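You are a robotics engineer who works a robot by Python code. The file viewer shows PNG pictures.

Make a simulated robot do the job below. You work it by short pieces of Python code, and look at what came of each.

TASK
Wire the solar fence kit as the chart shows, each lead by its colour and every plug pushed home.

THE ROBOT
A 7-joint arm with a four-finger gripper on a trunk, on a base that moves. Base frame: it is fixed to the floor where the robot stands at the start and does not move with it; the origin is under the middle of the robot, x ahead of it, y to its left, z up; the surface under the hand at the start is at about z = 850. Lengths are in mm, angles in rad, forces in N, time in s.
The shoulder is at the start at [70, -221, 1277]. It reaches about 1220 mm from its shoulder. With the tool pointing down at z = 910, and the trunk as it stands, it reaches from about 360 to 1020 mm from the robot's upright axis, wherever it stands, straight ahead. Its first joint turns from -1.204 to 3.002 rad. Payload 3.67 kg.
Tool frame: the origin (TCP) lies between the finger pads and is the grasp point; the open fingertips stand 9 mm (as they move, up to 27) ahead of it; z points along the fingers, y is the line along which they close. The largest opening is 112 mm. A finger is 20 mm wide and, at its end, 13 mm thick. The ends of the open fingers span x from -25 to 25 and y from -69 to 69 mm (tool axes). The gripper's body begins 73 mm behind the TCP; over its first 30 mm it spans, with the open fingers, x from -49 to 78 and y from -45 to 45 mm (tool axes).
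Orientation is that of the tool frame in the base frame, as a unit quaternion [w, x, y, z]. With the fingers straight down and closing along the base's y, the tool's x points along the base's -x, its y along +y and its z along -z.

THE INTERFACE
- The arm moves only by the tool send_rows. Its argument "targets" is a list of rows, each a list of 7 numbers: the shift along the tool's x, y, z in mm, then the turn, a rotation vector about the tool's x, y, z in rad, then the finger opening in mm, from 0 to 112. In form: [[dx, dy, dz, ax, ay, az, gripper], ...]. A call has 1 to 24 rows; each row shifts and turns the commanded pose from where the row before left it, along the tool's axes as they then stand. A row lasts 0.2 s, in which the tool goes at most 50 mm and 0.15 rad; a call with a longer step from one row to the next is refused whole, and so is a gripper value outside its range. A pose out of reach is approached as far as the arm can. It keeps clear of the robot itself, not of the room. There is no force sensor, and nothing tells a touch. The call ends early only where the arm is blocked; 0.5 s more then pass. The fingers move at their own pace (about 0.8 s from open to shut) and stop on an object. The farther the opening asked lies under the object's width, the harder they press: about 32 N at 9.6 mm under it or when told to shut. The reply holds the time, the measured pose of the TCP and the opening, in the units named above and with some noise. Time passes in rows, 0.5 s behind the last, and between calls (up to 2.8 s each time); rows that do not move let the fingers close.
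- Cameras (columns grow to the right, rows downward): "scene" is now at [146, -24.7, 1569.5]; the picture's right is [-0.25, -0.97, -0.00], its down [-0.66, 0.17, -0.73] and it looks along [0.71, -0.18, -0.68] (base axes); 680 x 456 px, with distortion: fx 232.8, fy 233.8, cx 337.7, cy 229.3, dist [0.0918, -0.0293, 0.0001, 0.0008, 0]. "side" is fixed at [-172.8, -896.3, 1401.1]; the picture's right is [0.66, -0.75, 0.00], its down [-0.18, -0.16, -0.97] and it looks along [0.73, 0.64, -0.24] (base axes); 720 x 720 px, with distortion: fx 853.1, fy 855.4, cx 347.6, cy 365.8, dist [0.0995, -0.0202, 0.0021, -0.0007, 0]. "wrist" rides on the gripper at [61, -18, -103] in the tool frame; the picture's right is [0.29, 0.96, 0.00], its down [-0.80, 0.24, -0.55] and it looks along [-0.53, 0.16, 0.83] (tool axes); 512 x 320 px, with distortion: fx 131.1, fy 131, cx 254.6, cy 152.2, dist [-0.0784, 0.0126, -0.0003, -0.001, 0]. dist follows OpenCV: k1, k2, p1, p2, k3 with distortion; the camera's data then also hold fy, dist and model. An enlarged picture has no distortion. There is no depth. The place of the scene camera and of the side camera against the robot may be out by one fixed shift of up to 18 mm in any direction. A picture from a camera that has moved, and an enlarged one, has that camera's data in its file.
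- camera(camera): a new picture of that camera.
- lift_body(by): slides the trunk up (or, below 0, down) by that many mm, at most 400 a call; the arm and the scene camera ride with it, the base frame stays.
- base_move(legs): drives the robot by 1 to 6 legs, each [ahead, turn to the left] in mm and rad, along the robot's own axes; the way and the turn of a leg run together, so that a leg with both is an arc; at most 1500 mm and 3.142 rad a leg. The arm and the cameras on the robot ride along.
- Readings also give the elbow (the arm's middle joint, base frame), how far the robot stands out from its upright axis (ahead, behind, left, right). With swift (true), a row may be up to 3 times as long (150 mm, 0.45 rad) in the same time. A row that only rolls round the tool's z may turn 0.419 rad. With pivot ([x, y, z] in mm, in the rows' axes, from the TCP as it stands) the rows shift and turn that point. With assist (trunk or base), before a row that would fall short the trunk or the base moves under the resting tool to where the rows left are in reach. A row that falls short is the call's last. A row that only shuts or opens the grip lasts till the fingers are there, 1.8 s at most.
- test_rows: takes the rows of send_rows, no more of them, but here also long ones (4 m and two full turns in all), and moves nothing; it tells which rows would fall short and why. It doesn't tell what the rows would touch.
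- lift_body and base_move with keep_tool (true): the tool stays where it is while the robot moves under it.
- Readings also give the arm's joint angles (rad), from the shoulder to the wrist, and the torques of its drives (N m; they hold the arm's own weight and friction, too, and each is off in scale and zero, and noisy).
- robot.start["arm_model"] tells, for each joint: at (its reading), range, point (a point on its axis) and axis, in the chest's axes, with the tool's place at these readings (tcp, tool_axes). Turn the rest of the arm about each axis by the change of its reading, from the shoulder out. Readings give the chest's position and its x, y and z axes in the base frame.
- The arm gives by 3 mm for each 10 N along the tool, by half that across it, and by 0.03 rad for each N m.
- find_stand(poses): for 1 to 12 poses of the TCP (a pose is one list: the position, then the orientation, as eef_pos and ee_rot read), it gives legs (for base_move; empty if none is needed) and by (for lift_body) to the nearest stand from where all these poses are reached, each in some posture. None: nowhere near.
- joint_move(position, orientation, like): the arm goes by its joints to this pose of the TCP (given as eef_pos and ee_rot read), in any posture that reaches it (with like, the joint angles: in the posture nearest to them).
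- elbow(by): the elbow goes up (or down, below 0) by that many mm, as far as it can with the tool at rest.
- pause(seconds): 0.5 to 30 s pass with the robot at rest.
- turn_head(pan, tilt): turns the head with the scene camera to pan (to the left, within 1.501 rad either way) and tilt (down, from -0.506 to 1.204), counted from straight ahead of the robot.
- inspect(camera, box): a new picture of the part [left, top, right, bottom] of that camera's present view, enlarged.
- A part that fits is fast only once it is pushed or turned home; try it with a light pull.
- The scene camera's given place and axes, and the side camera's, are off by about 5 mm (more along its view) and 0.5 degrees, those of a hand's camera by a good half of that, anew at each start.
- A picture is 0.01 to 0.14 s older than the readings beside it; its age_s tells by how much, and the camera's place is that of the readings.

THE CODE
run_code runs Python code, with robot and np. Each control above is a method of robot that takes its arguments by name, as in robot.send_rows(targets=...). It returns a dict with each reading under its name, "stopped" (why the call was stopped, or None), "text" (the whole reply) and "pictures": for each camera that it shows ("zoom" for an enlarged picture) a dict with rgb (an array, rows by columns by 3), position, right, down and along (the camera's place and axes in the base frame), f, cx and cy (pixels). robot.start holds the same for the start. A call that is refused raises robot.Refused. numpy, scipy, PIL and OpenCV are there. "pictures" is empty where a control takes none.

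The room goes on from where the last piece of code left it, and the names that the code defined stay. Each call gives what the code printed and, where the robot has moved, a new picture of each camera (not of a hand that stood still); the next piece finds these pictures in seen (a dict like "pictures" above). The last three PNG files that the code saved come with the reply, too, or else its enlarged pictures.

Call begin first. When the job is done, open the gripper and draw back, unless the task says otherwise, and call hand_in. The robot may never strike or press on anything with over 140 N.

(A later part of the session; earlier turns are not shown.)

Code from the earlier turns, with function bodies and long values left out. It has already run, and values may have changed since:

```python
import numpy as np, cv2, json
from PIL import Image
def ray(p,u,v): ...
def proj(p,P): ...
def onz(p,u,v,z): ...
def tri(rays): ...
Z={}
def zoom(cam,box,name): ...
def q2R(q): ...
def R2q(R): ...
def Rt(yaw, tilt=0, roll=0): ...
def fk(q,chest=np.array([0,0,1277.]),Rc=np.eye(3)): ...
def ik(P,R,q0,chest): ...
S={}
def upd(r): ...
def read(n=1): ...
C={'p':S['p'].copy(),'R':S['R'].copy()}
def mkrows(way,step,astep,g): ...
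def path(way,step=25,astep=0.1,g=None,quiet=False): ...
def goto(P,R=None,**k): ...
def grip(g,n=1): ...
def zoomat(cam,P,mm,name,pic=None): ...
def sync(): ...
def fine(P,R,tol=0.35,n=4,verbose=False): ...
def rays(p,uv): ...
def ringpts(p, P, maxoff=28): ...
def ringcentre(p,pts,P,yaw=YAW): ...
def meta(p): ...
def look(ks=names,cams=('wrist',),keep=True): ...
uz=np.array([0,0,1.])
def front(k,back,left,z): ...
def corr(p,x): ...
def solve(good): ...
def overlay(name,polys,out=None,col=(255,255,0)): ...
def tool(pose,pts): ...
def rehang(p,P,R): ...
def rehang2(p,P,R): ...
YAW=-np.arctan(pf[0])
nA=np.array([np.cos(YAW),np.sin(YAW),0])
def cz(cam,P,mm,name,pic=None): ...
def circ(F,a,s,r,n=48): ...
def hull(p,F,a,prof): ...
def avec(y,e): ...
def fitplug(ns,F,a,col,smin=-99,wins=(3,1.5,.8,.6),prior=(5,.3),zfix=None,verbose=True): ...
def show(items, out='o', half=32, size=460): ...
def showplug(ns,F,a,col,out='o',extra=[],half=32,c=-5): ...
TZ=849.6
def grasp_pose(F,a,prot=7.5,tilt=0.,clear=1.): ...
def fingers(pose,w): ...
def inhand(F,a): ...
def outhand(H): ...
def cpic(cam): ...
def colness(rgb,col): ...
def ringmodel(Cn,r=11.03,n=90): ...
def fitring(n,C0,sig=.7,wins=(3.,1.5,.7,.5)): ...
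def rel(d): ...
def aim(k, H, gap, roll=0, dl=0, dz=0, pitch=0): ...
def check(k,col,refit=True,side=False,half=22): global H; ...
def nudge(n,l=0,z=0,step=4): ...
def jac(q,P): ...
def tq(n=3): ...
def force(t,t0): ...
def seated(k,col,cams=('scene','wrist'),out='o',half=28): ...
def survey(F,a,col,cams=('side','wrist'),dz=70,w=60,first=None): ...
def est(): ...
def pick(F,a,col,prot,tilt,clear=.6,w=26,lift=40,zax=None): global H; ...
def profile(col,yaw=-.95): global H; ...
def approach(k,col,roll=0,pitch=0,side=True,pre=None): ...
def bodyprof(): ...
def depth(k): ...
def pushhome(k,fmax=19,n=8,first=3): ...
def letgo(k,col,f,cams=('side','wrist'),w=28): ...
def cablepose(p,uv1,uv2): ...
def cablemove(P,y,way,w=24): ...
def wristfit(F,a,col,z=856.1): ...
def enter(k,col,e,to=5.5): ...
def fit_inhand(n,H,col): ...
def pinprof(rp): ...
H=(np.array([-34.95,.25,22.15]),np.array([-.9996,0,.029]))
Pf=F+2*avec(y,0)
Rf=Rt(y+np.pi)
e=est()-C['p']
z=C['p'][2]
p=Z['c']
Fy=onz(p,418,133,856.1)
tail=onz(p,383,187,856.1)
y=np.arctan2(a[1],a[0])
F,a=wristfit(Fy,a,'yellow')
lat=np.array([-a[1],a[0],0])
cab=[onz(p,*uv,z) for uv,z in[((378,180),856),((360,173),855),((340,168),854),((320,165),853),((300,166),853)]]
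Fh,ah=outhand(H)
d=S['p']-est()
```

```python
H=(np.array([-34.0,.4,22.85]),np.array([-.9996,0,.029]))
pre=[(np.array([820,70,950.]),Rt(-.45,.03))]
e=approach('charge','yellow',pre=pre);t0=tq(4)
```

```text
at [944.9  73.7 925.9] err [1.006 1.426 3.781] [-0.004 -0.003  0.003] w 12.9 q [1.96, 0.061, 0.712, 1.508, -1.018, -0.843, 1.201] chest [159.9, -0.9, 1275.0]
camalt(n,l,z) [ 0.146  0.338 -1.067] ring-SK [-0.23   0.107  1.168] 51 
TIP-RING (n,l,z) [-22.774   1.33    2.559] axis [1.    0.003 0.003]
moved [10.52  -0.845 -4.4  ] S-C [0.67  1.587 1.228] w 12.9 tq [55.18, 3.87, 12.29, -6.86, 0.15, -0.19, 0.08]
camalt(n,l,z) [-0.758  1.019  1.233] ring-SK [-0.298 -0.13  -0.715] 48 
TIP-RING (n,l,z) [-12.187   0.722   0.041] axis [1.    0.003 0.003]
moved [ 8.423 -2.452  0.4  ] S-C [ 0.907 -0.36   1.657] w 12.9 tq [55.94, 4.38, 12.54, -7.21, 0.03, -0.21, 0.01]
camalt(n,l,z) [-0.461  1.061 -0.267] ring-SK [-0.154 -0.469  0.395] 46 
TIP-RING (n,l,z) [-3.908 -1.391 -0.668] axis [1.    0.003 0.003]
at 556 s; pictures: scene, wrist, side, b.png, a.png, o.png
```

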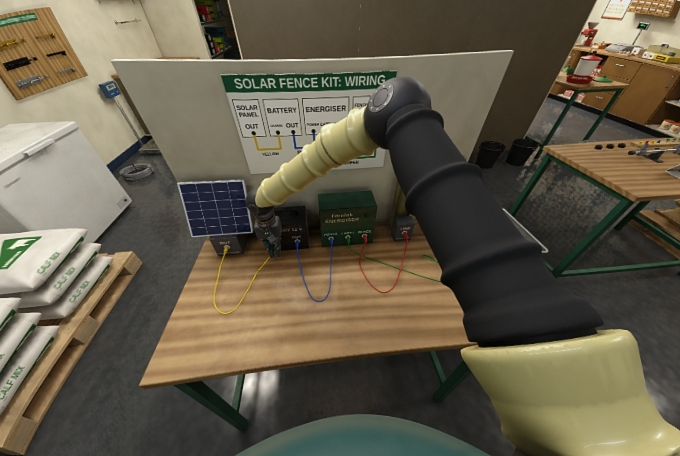

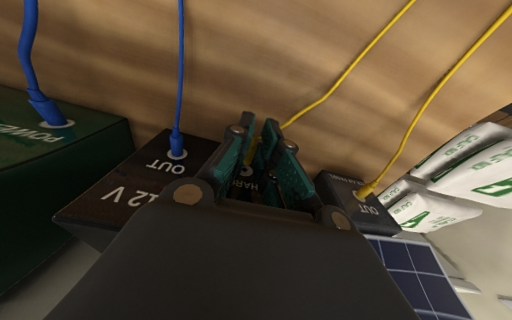

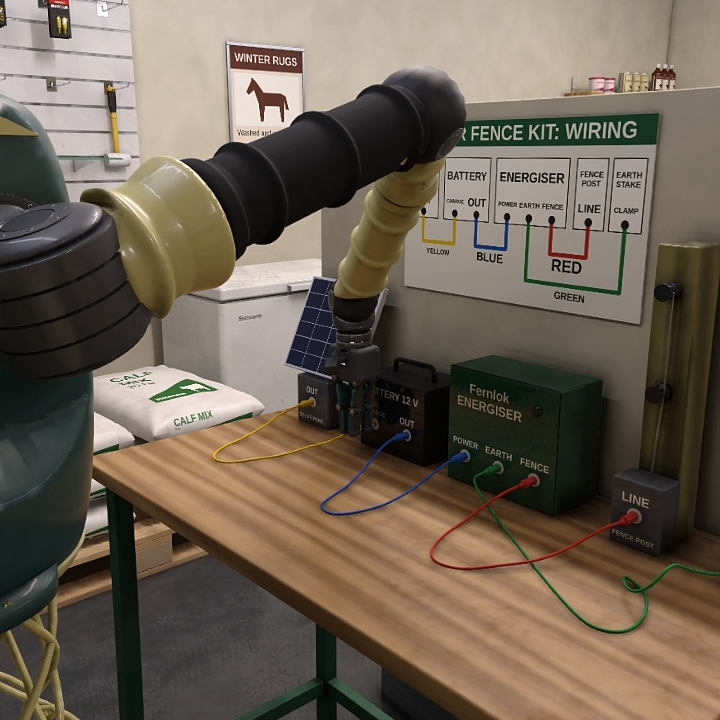

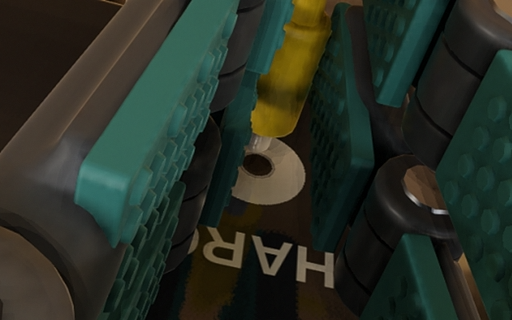

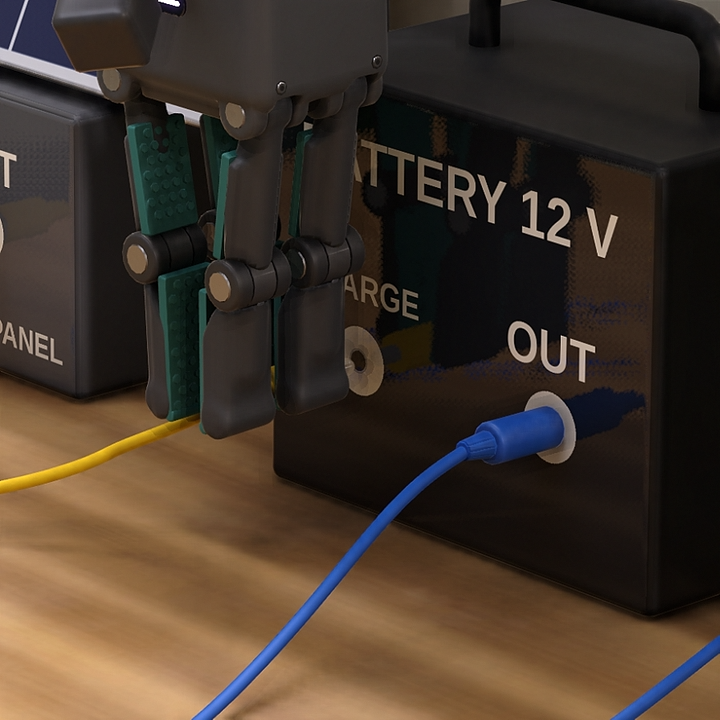

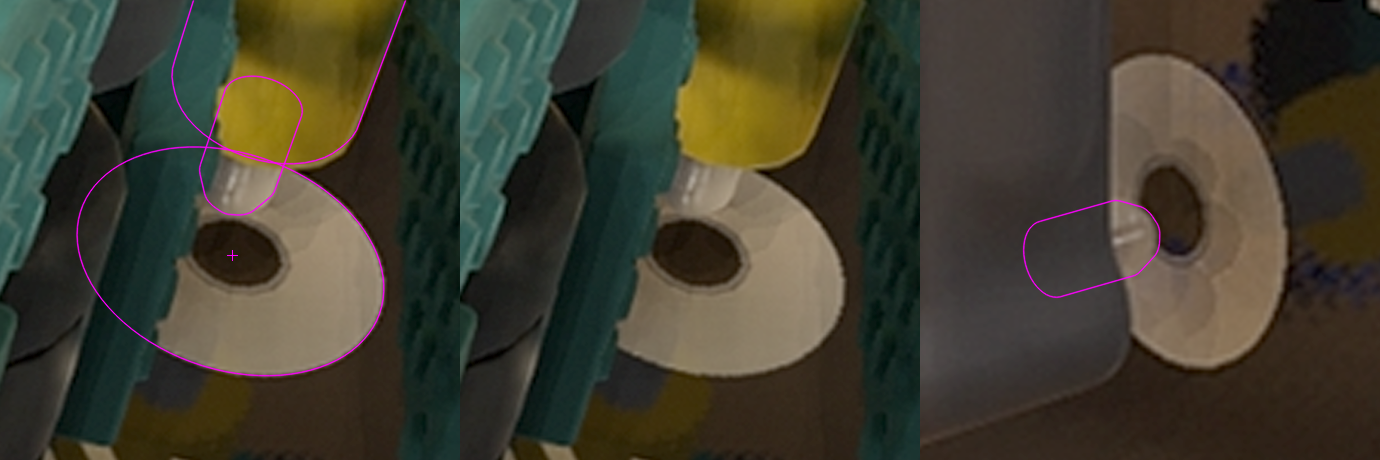

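```python
nudge(1.5, +1.0, +0.4, step=1.5)
e=check('charge','yellow',refit=False,half=16,side=True)
print(e)
```

```text
moved [1.291 1.595 1.   ] S-C [0.824 0.051 2.157] w 12.9 tq [55.68, 4.18, 12.4, -7.68, 0.11, -0.13, 0.16]
camalt(n,l,z) [-0.507 -0.764 -1.167] ring-SK [-0.434 -0.01   0.537] 41 
TIP-RING (n,l,z) [-2.21 -0.44  0.09] axis [1.    0.003 0.003]
[-2.21 -0.44  0.09]
at 557 s; pictures: scene, wrist, side, b.png, a.png, o.png
```

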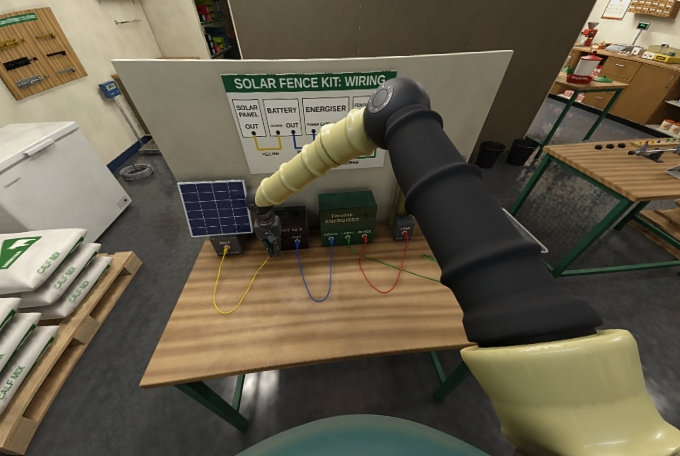

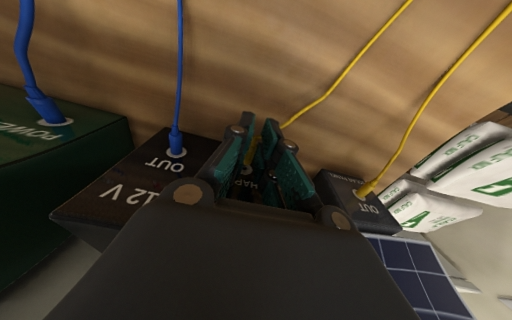

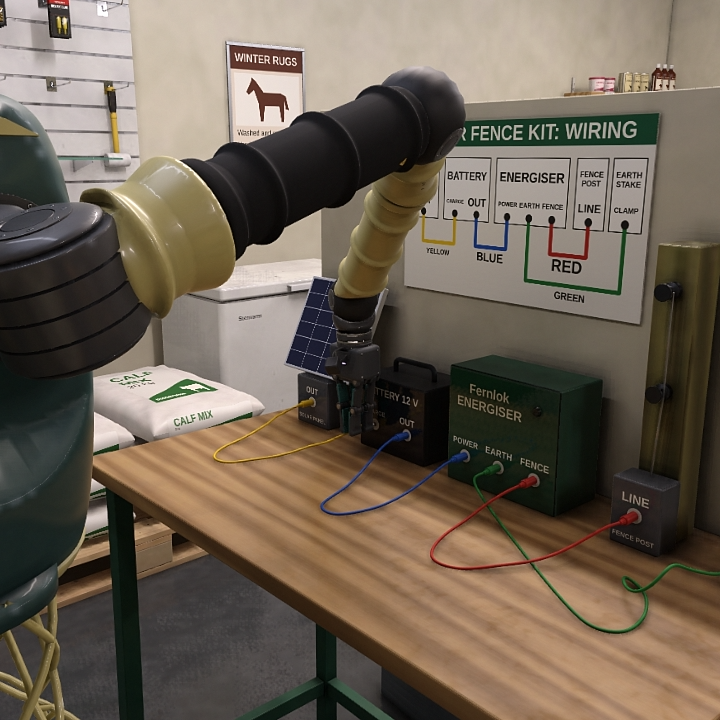

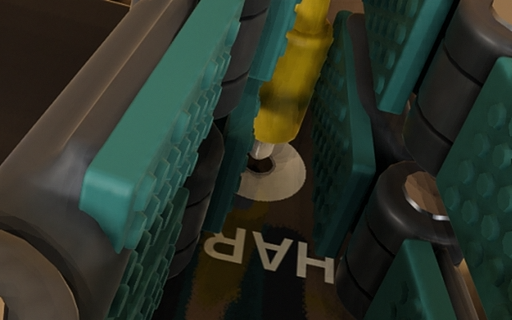

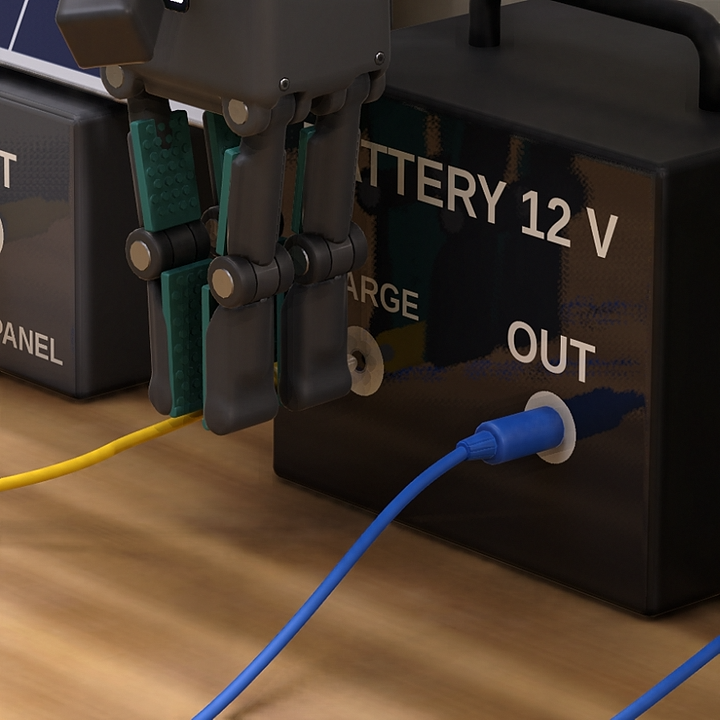

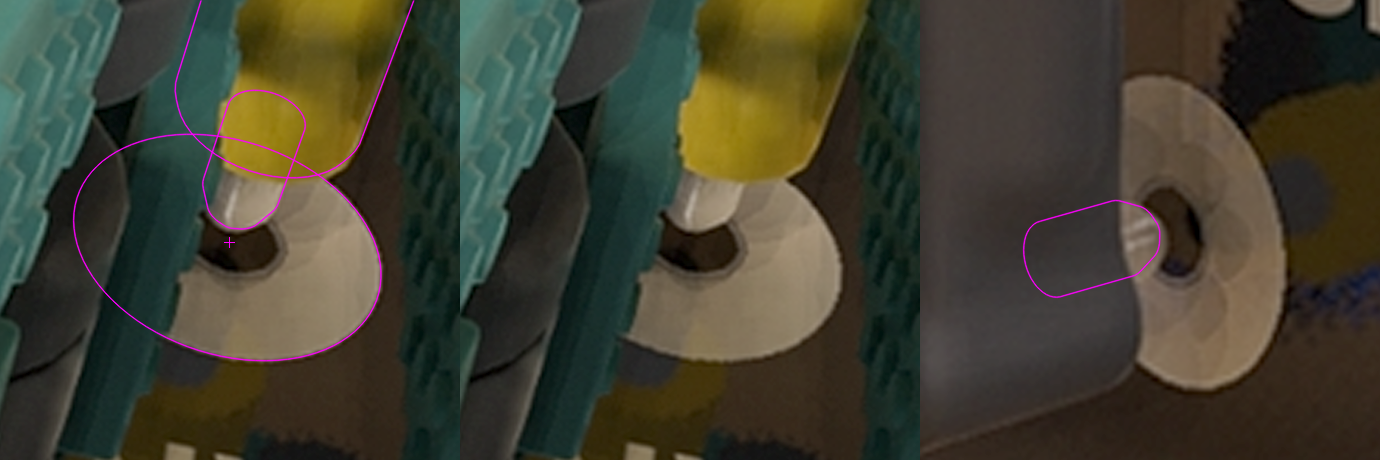

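```python
e,f=enter('charge','yellow',e,to=3.8)
print(e,f)
```

```text
moved [ 1.3   -0.625 -0.8  ] S-C [ 0.714 -0.794  1.402] w 12.9 tq [56.24, 4.77, 13.24, -6.21, 0.06, -0.01, 0.09]
camalt(n,l,z) [ 0.658  1.723 -0.967] ring-SK [-1.042 -1.418  0.565] 35 
TIP-RING (n,l,z) [-0.302  0.343 -0.738] axis [1.    0.003 0.003]
moved [ 4.249  2.818 -0.7  ] S-C [0.861 2.161 0.407] w 12.9 tq [56.97, 4.24, 13.51, -8.57, -0.22, 0.58, 0.04]
F [ 2.485  2.086 -0.264]
camalt(n,l,z) [-0.879 -1.053  0.854] ring-SK [0.172 1.231 0.114] 27 
TIP-RING (n,l,z) [ 2.683  0.425 -1.063] axis [1.    0.001 0.002]
[ 2.683  0.425 -1.063] [ 2.485  2.086 -0.264]
at 559 s; pictures: scene, wrist, side, o1.png, b.png, o.png
```

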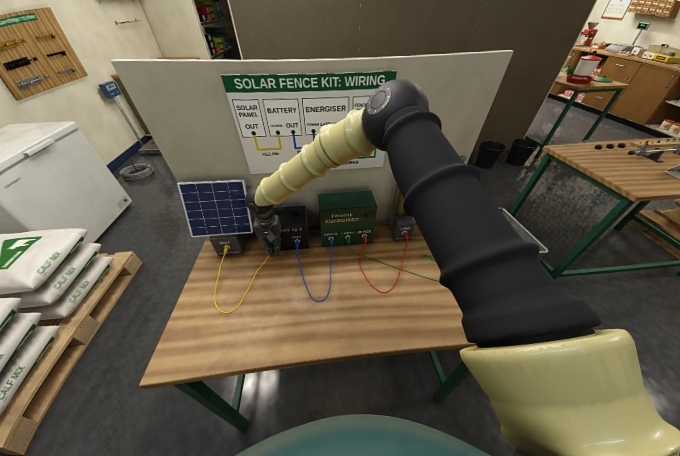

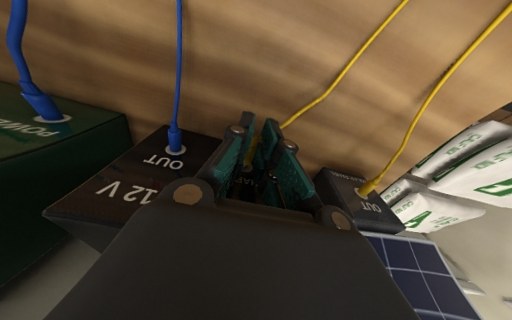

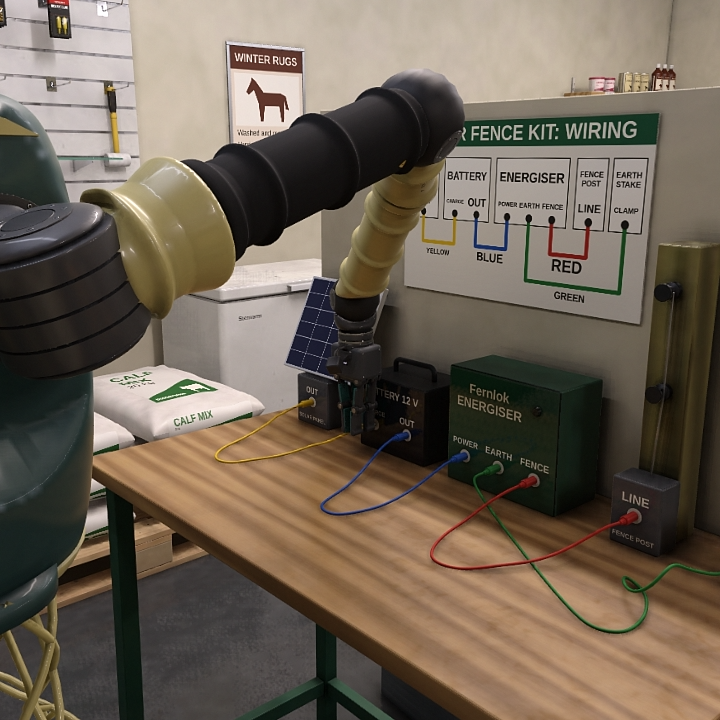

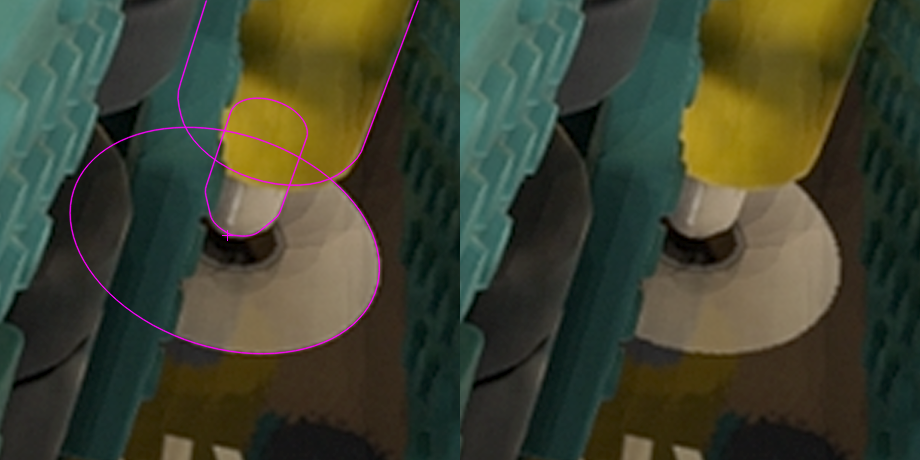

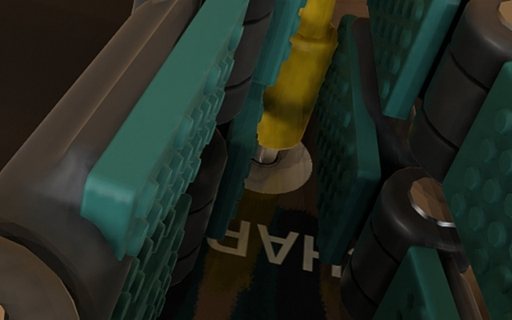

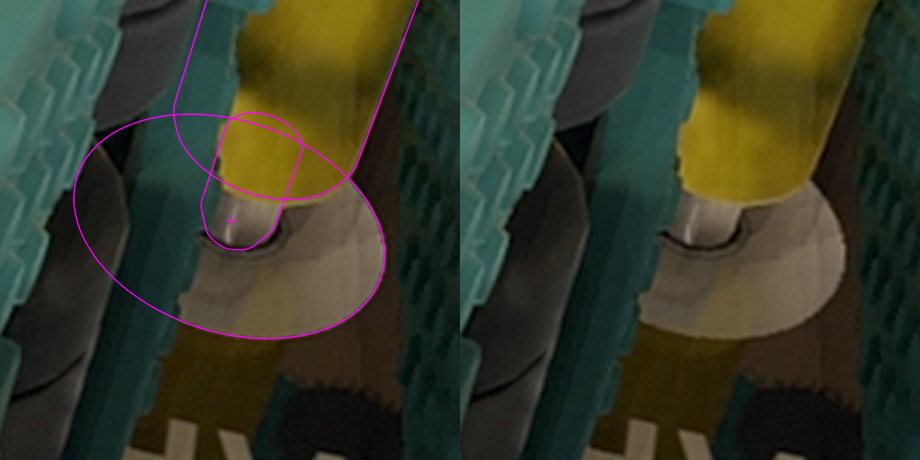

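```python
f=pushhome('charge',n=9,first=2)
e=check('charge','yellow',refit=False,half=16,side=True)
```

```text
depth [ 3.4  0.2 -0.5] F [ 5.7  2.  -0.5] res [-0.2  0.2  0.1 -0.1  0.  -0.  -0.1] 12.9
depth [5.  0.9 0.3] F [ 9.1  2.  -0.9] res [ 0.5  0.1 -0.   0.6 -0.1  0.  -0. ] 12.9
depth [5.7 0.1 0. ] F [11.5  2.1 -0.5] res [ 0.3  0.2  0.3  0.6 -0.1 -0.  -0.1] 12.9
depth [9.  0.4 0.1] F [ 8.9  1.6 -1.7] res [ 0.1 -0.5  0.1  0.1 -0.  -0.  -0. ] 12.9
depth [10.8  0.6  0.1] F [ 9.1  2.2 -2. ] res [ 0.1  0.1  0.1  0.2 -0.  -0.  -0. ] 12.9
depth [10.5  0.1 -0.1] F [15.4  4.3 -3.8] res [ 0.6 -0.2 -0.1  0.5 -0.1  0.   0. ] 12.9
depth [10.7  0.   0.1] F [20.5  4.6 -3.3] res [ 0.2 -0.3  0.3  0.5 -0.1 -0.   0. ] 12.9
camalt(n,l,z) [-1.075  0.209  0.001] ring-SK [ 0.261 -0.745  2.087] 24 
TIP-RING (n,l,z) [10.997  0.672 -1.976] axis [ 1.     0.001 -0.008]
at 569 s; pictures: scene, wrist, side, b.png, a.png, o.png
```

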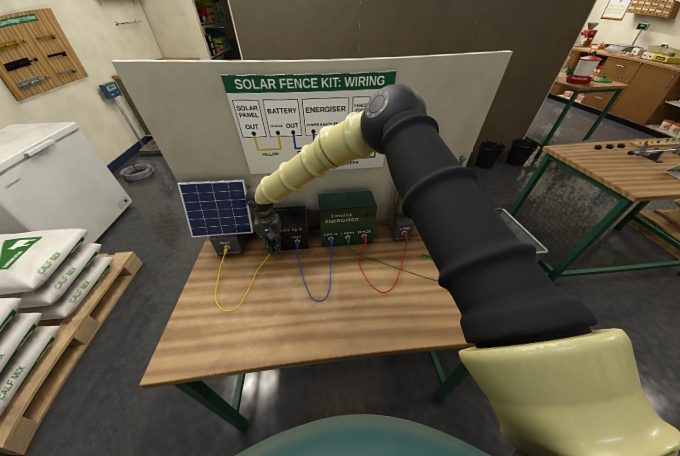

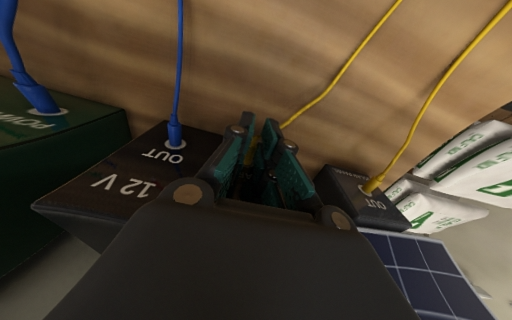

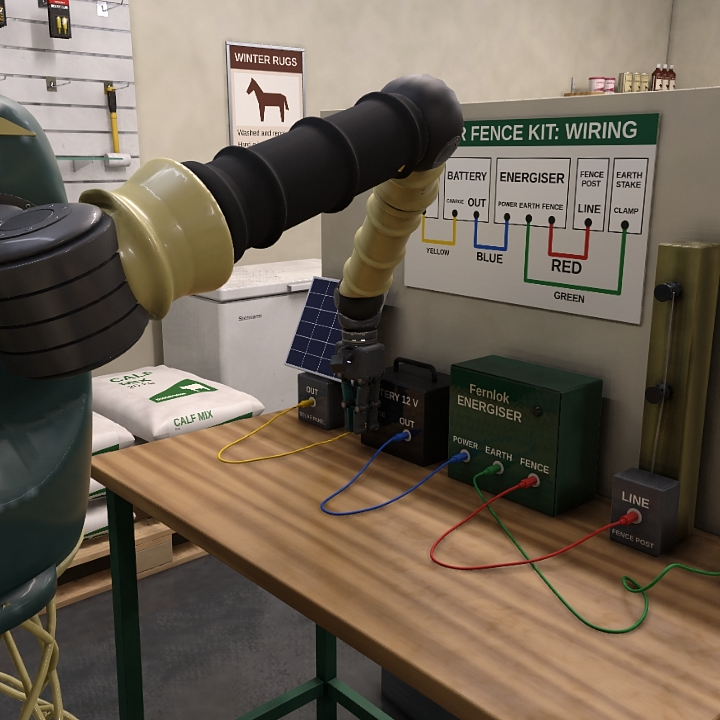

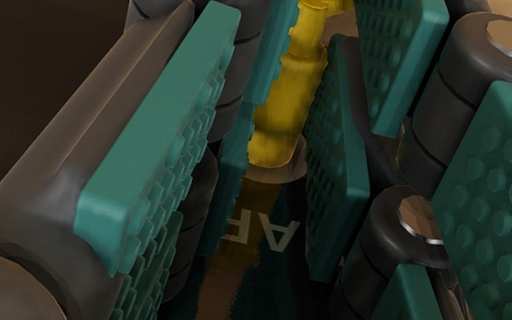

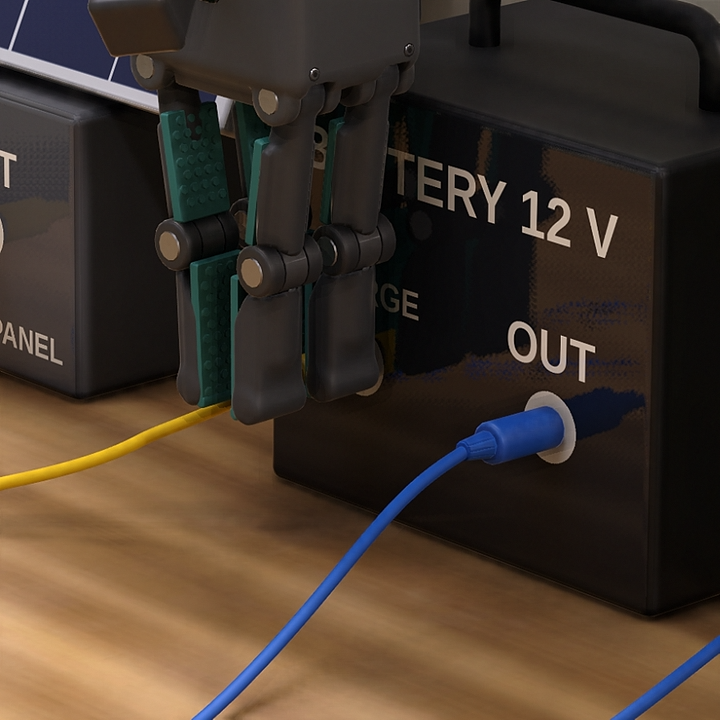

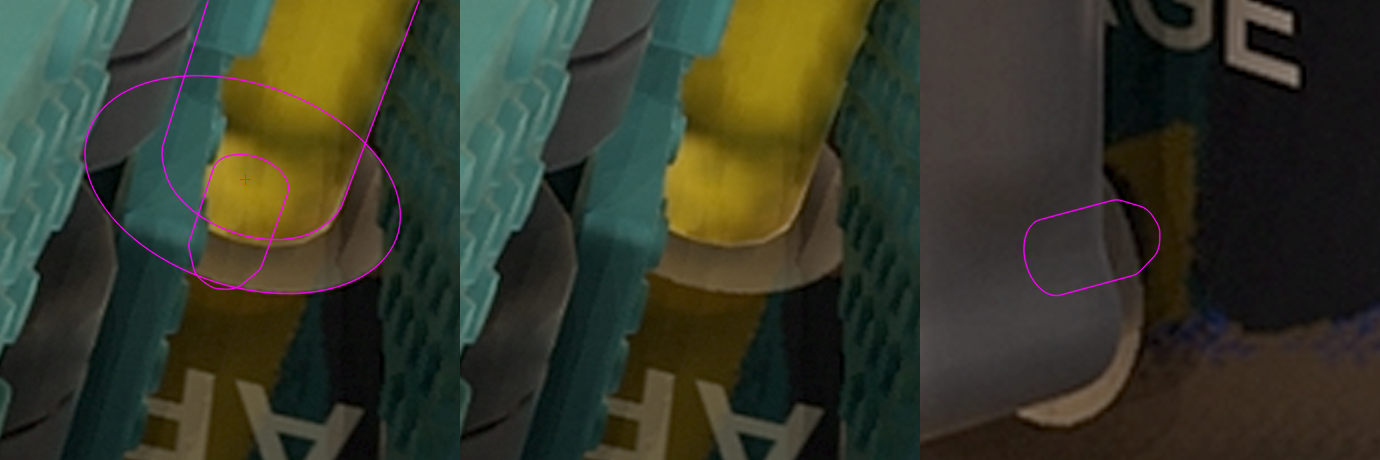

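```python
letgo('charge','yellow',f)
```

```text
pull [-2.1  3.2 -1.4] [10.5 -0.2 -0.2]
w 27.5
at [944.1  74.6 997.5] err [1.754 2.6   2.138] [-0.008  0.004  0.007] w 27.5 q [2.044, 0.091, 0.759, 1.532, -0.967, -0.922, 1.169] chest [159.8, -0.9, 1276.0]
at 575 s; pictures: scene, wrist, side, v_side.png, v_wrist.png, o.png
```

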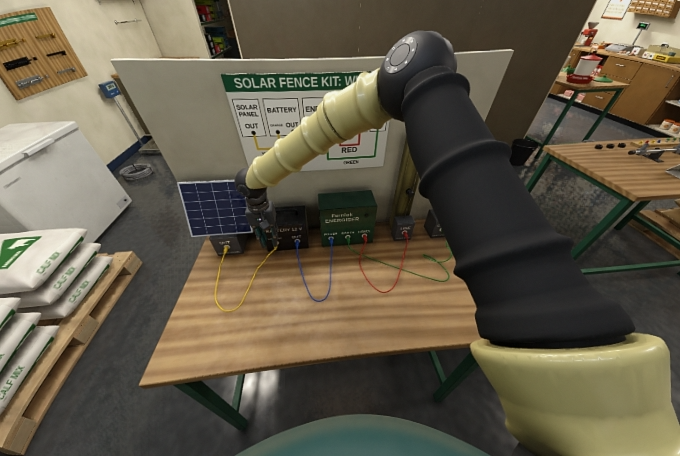

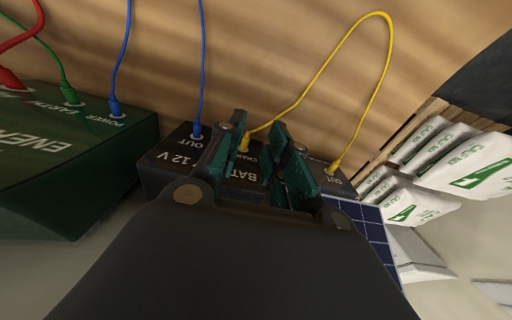

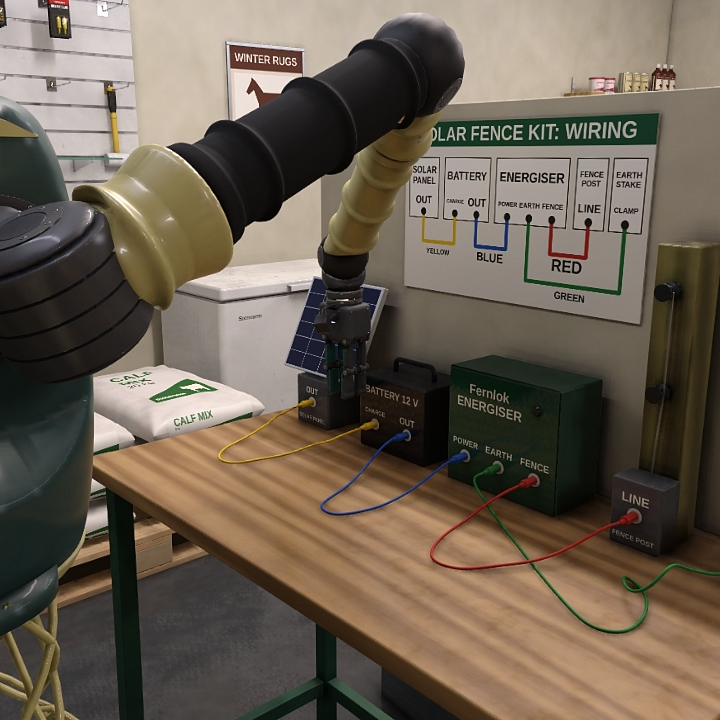

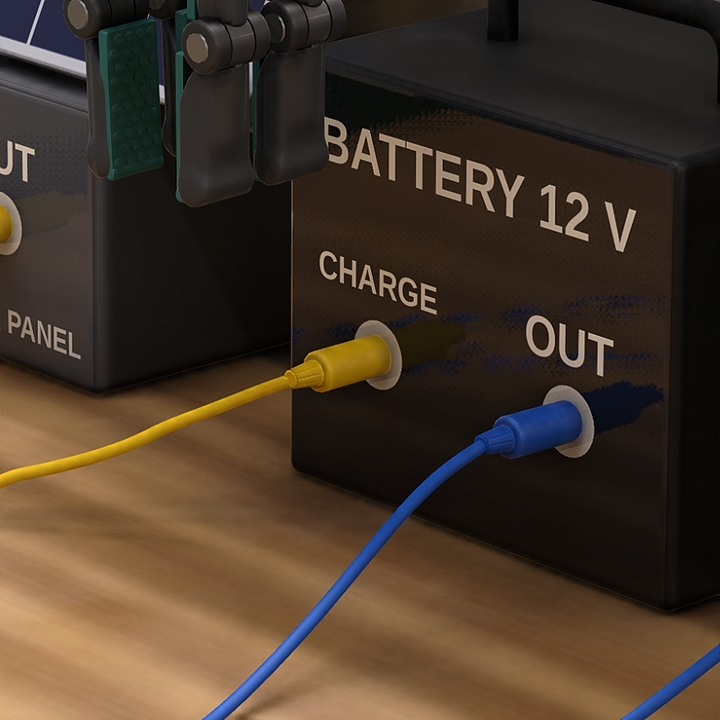

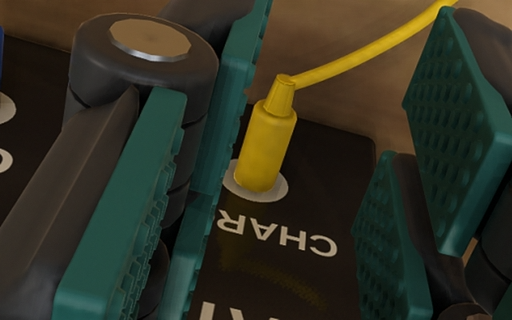

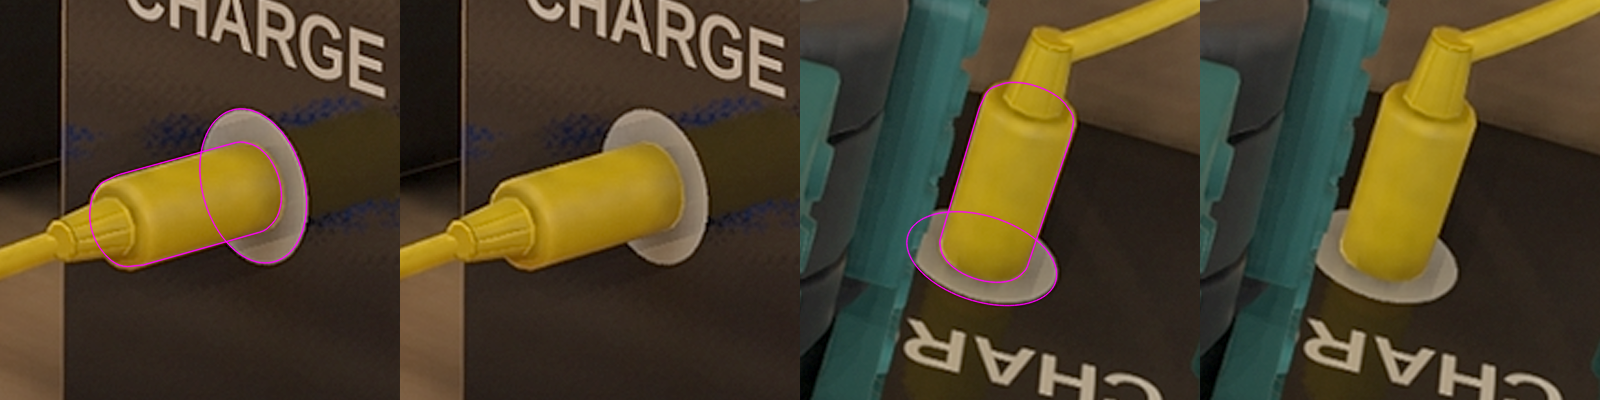

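```python
path([(C['p']-60*nA+50*uz,None)],step=25)
goto([760,-100,1100],Rt(YAW))
grip(112,2)
read(1)
print(S['p'],S['w'])
ims=[]
for k,col in (('solar','yellow'),('charge','yellow'),('bout','blue'),('power','blue'),('earth','green'),('fence','red'),('line','red')):
    seated(k,col,cams=('side',),out='t_'+k); ims.append(Image.open('t_'+k+'.png').convert('RGB').copy())
seated('clamp','green',cams=('scene',),out='t_clamp'); ims.append(Image.open('t_clamp.png').convert('RGB').copy())
w,h=ims[0].size
M=Image.new('RGB',(2*w,4*h))
for i,im in enumerate(ims): M.paste(im,((i%2)*w,(i//2)*h))
M.save('all.png')
```

```text
at [ 883.4   82.6 1045.2] err [ 0.471  2.255 -0.162] [-0.004  0.001  0.005] w 27.5 q [2.155, 0.11, 0.785, 1.691, -0.96, -0.913, 1.264] chest [158.8, -0.3, 1276.7]
at [ 761.3  -97.7 1100.9] err [1.3 2.3 0.9] [-0.002 -0.004 -0.001] w 27.5 q [2.416, 0.443, 0.651, 2.135, -1.038, -0.874, 1.269] chest [158.6, -0.8, 1276.9]
w 111.8
[ 761.2  -96.5 1100. ] 111.8
at 580 s; pictures: scene, wrist, side, v_scene.png, t_clamp.png, all.png
```

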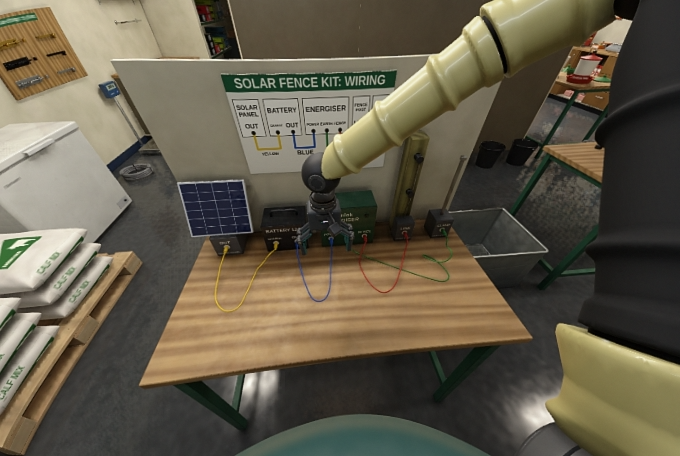

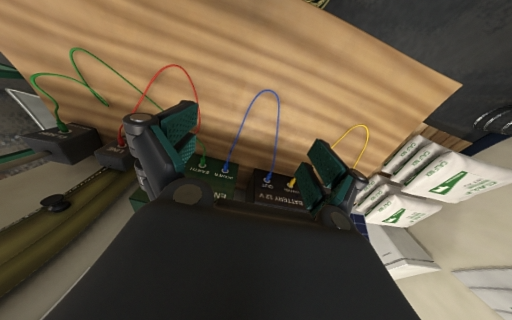

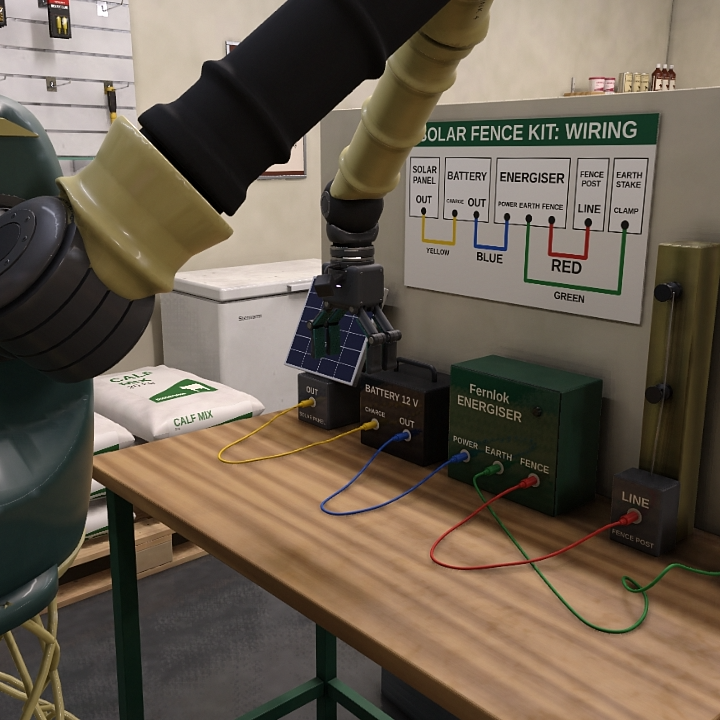

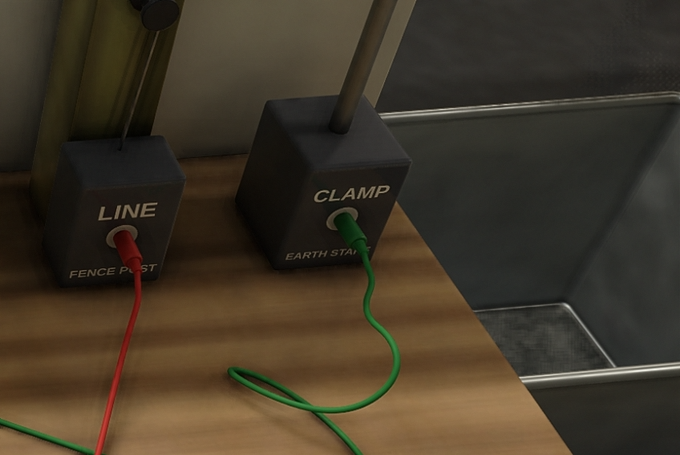

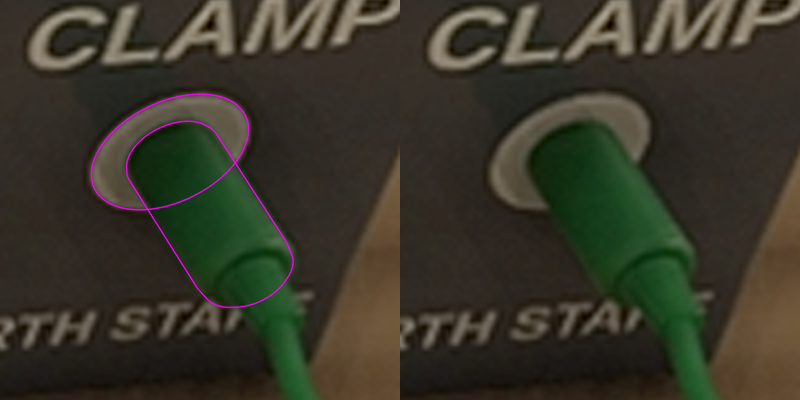

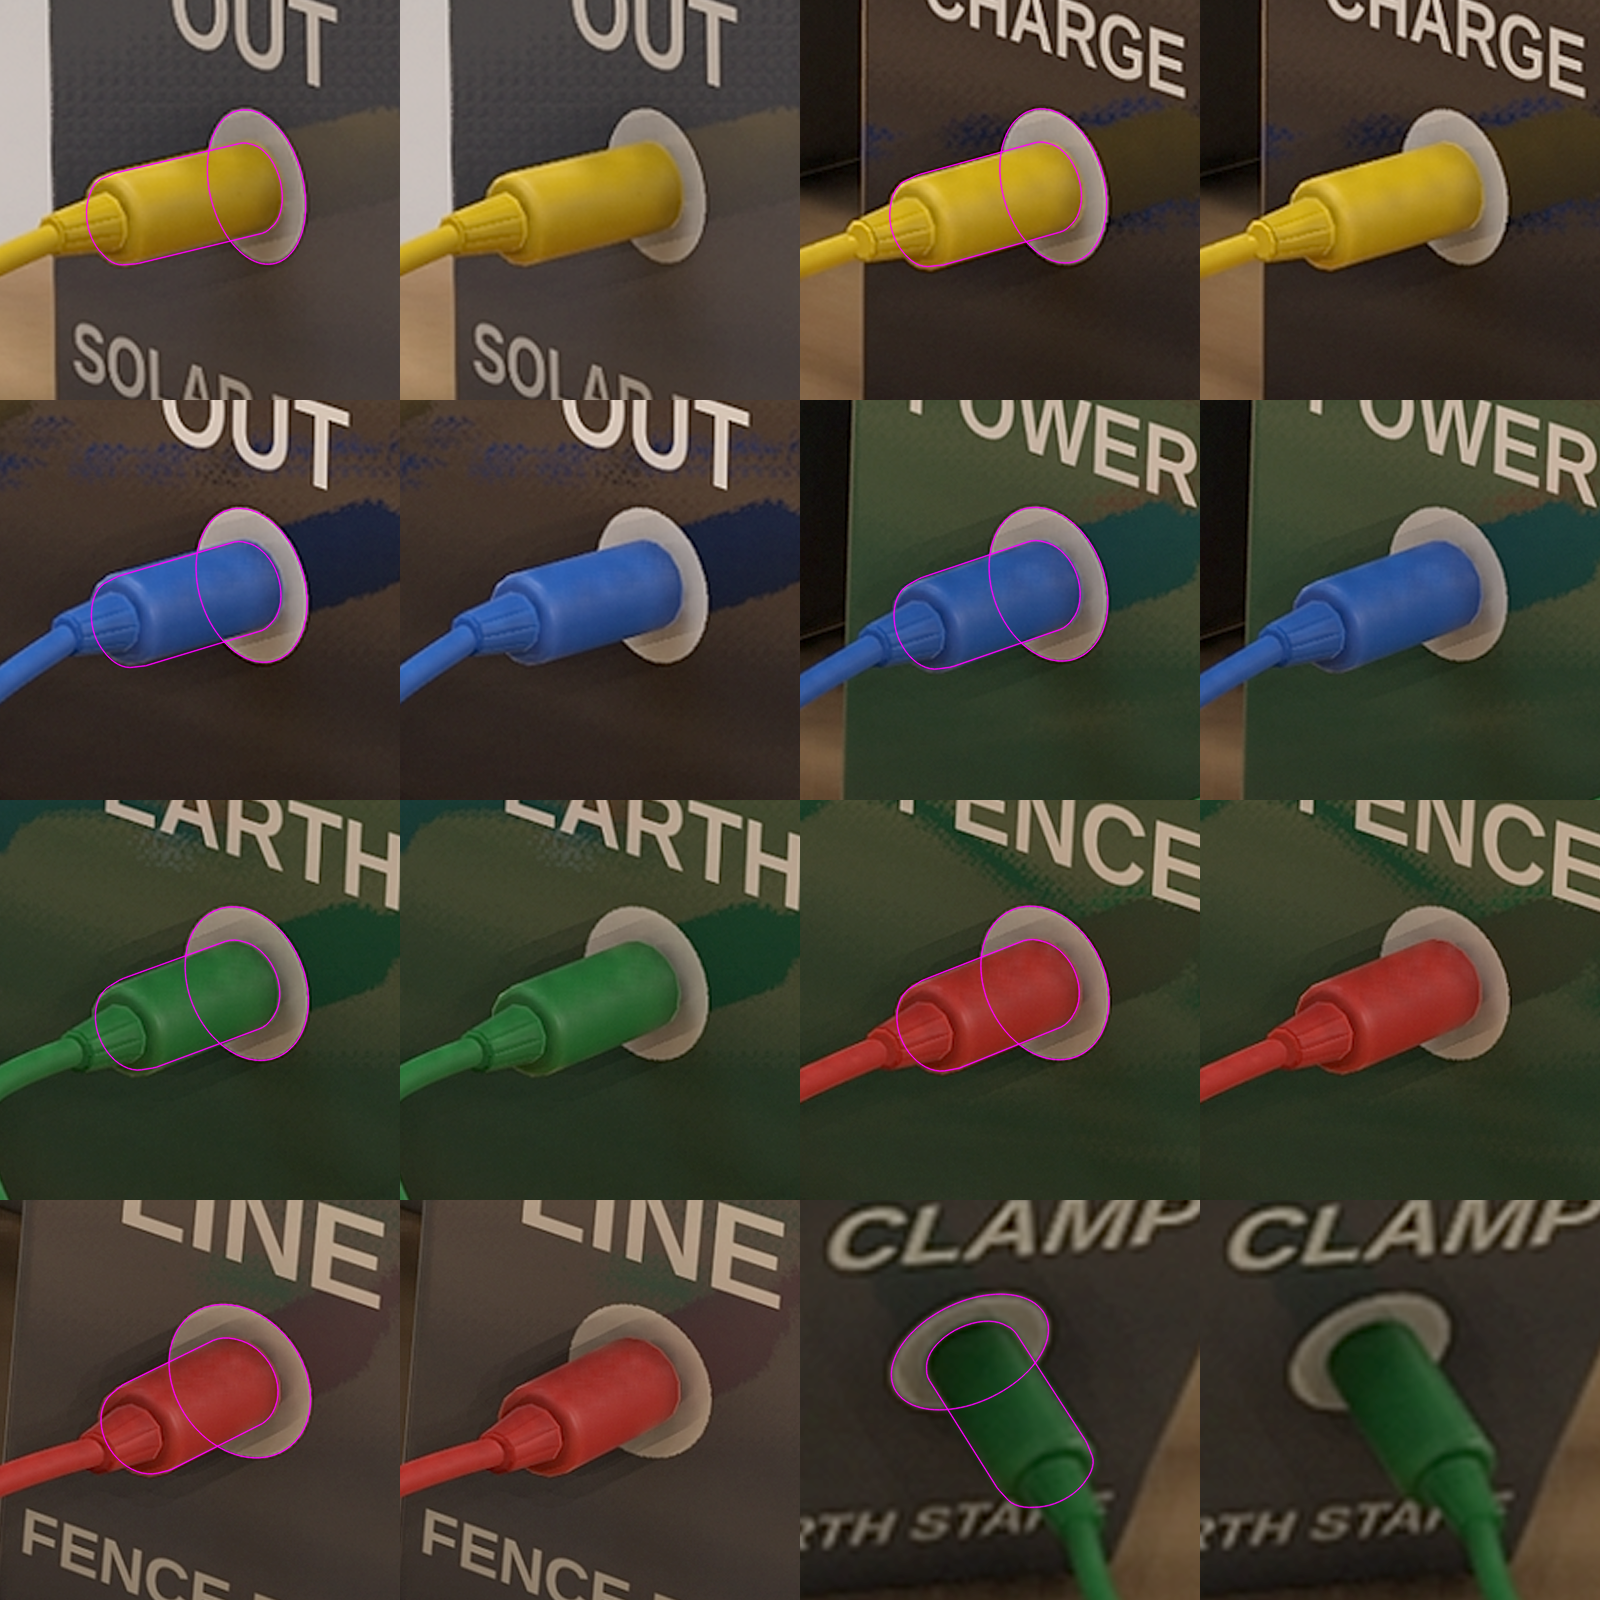

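Request:
hand_in()

```text
Handed in.
```

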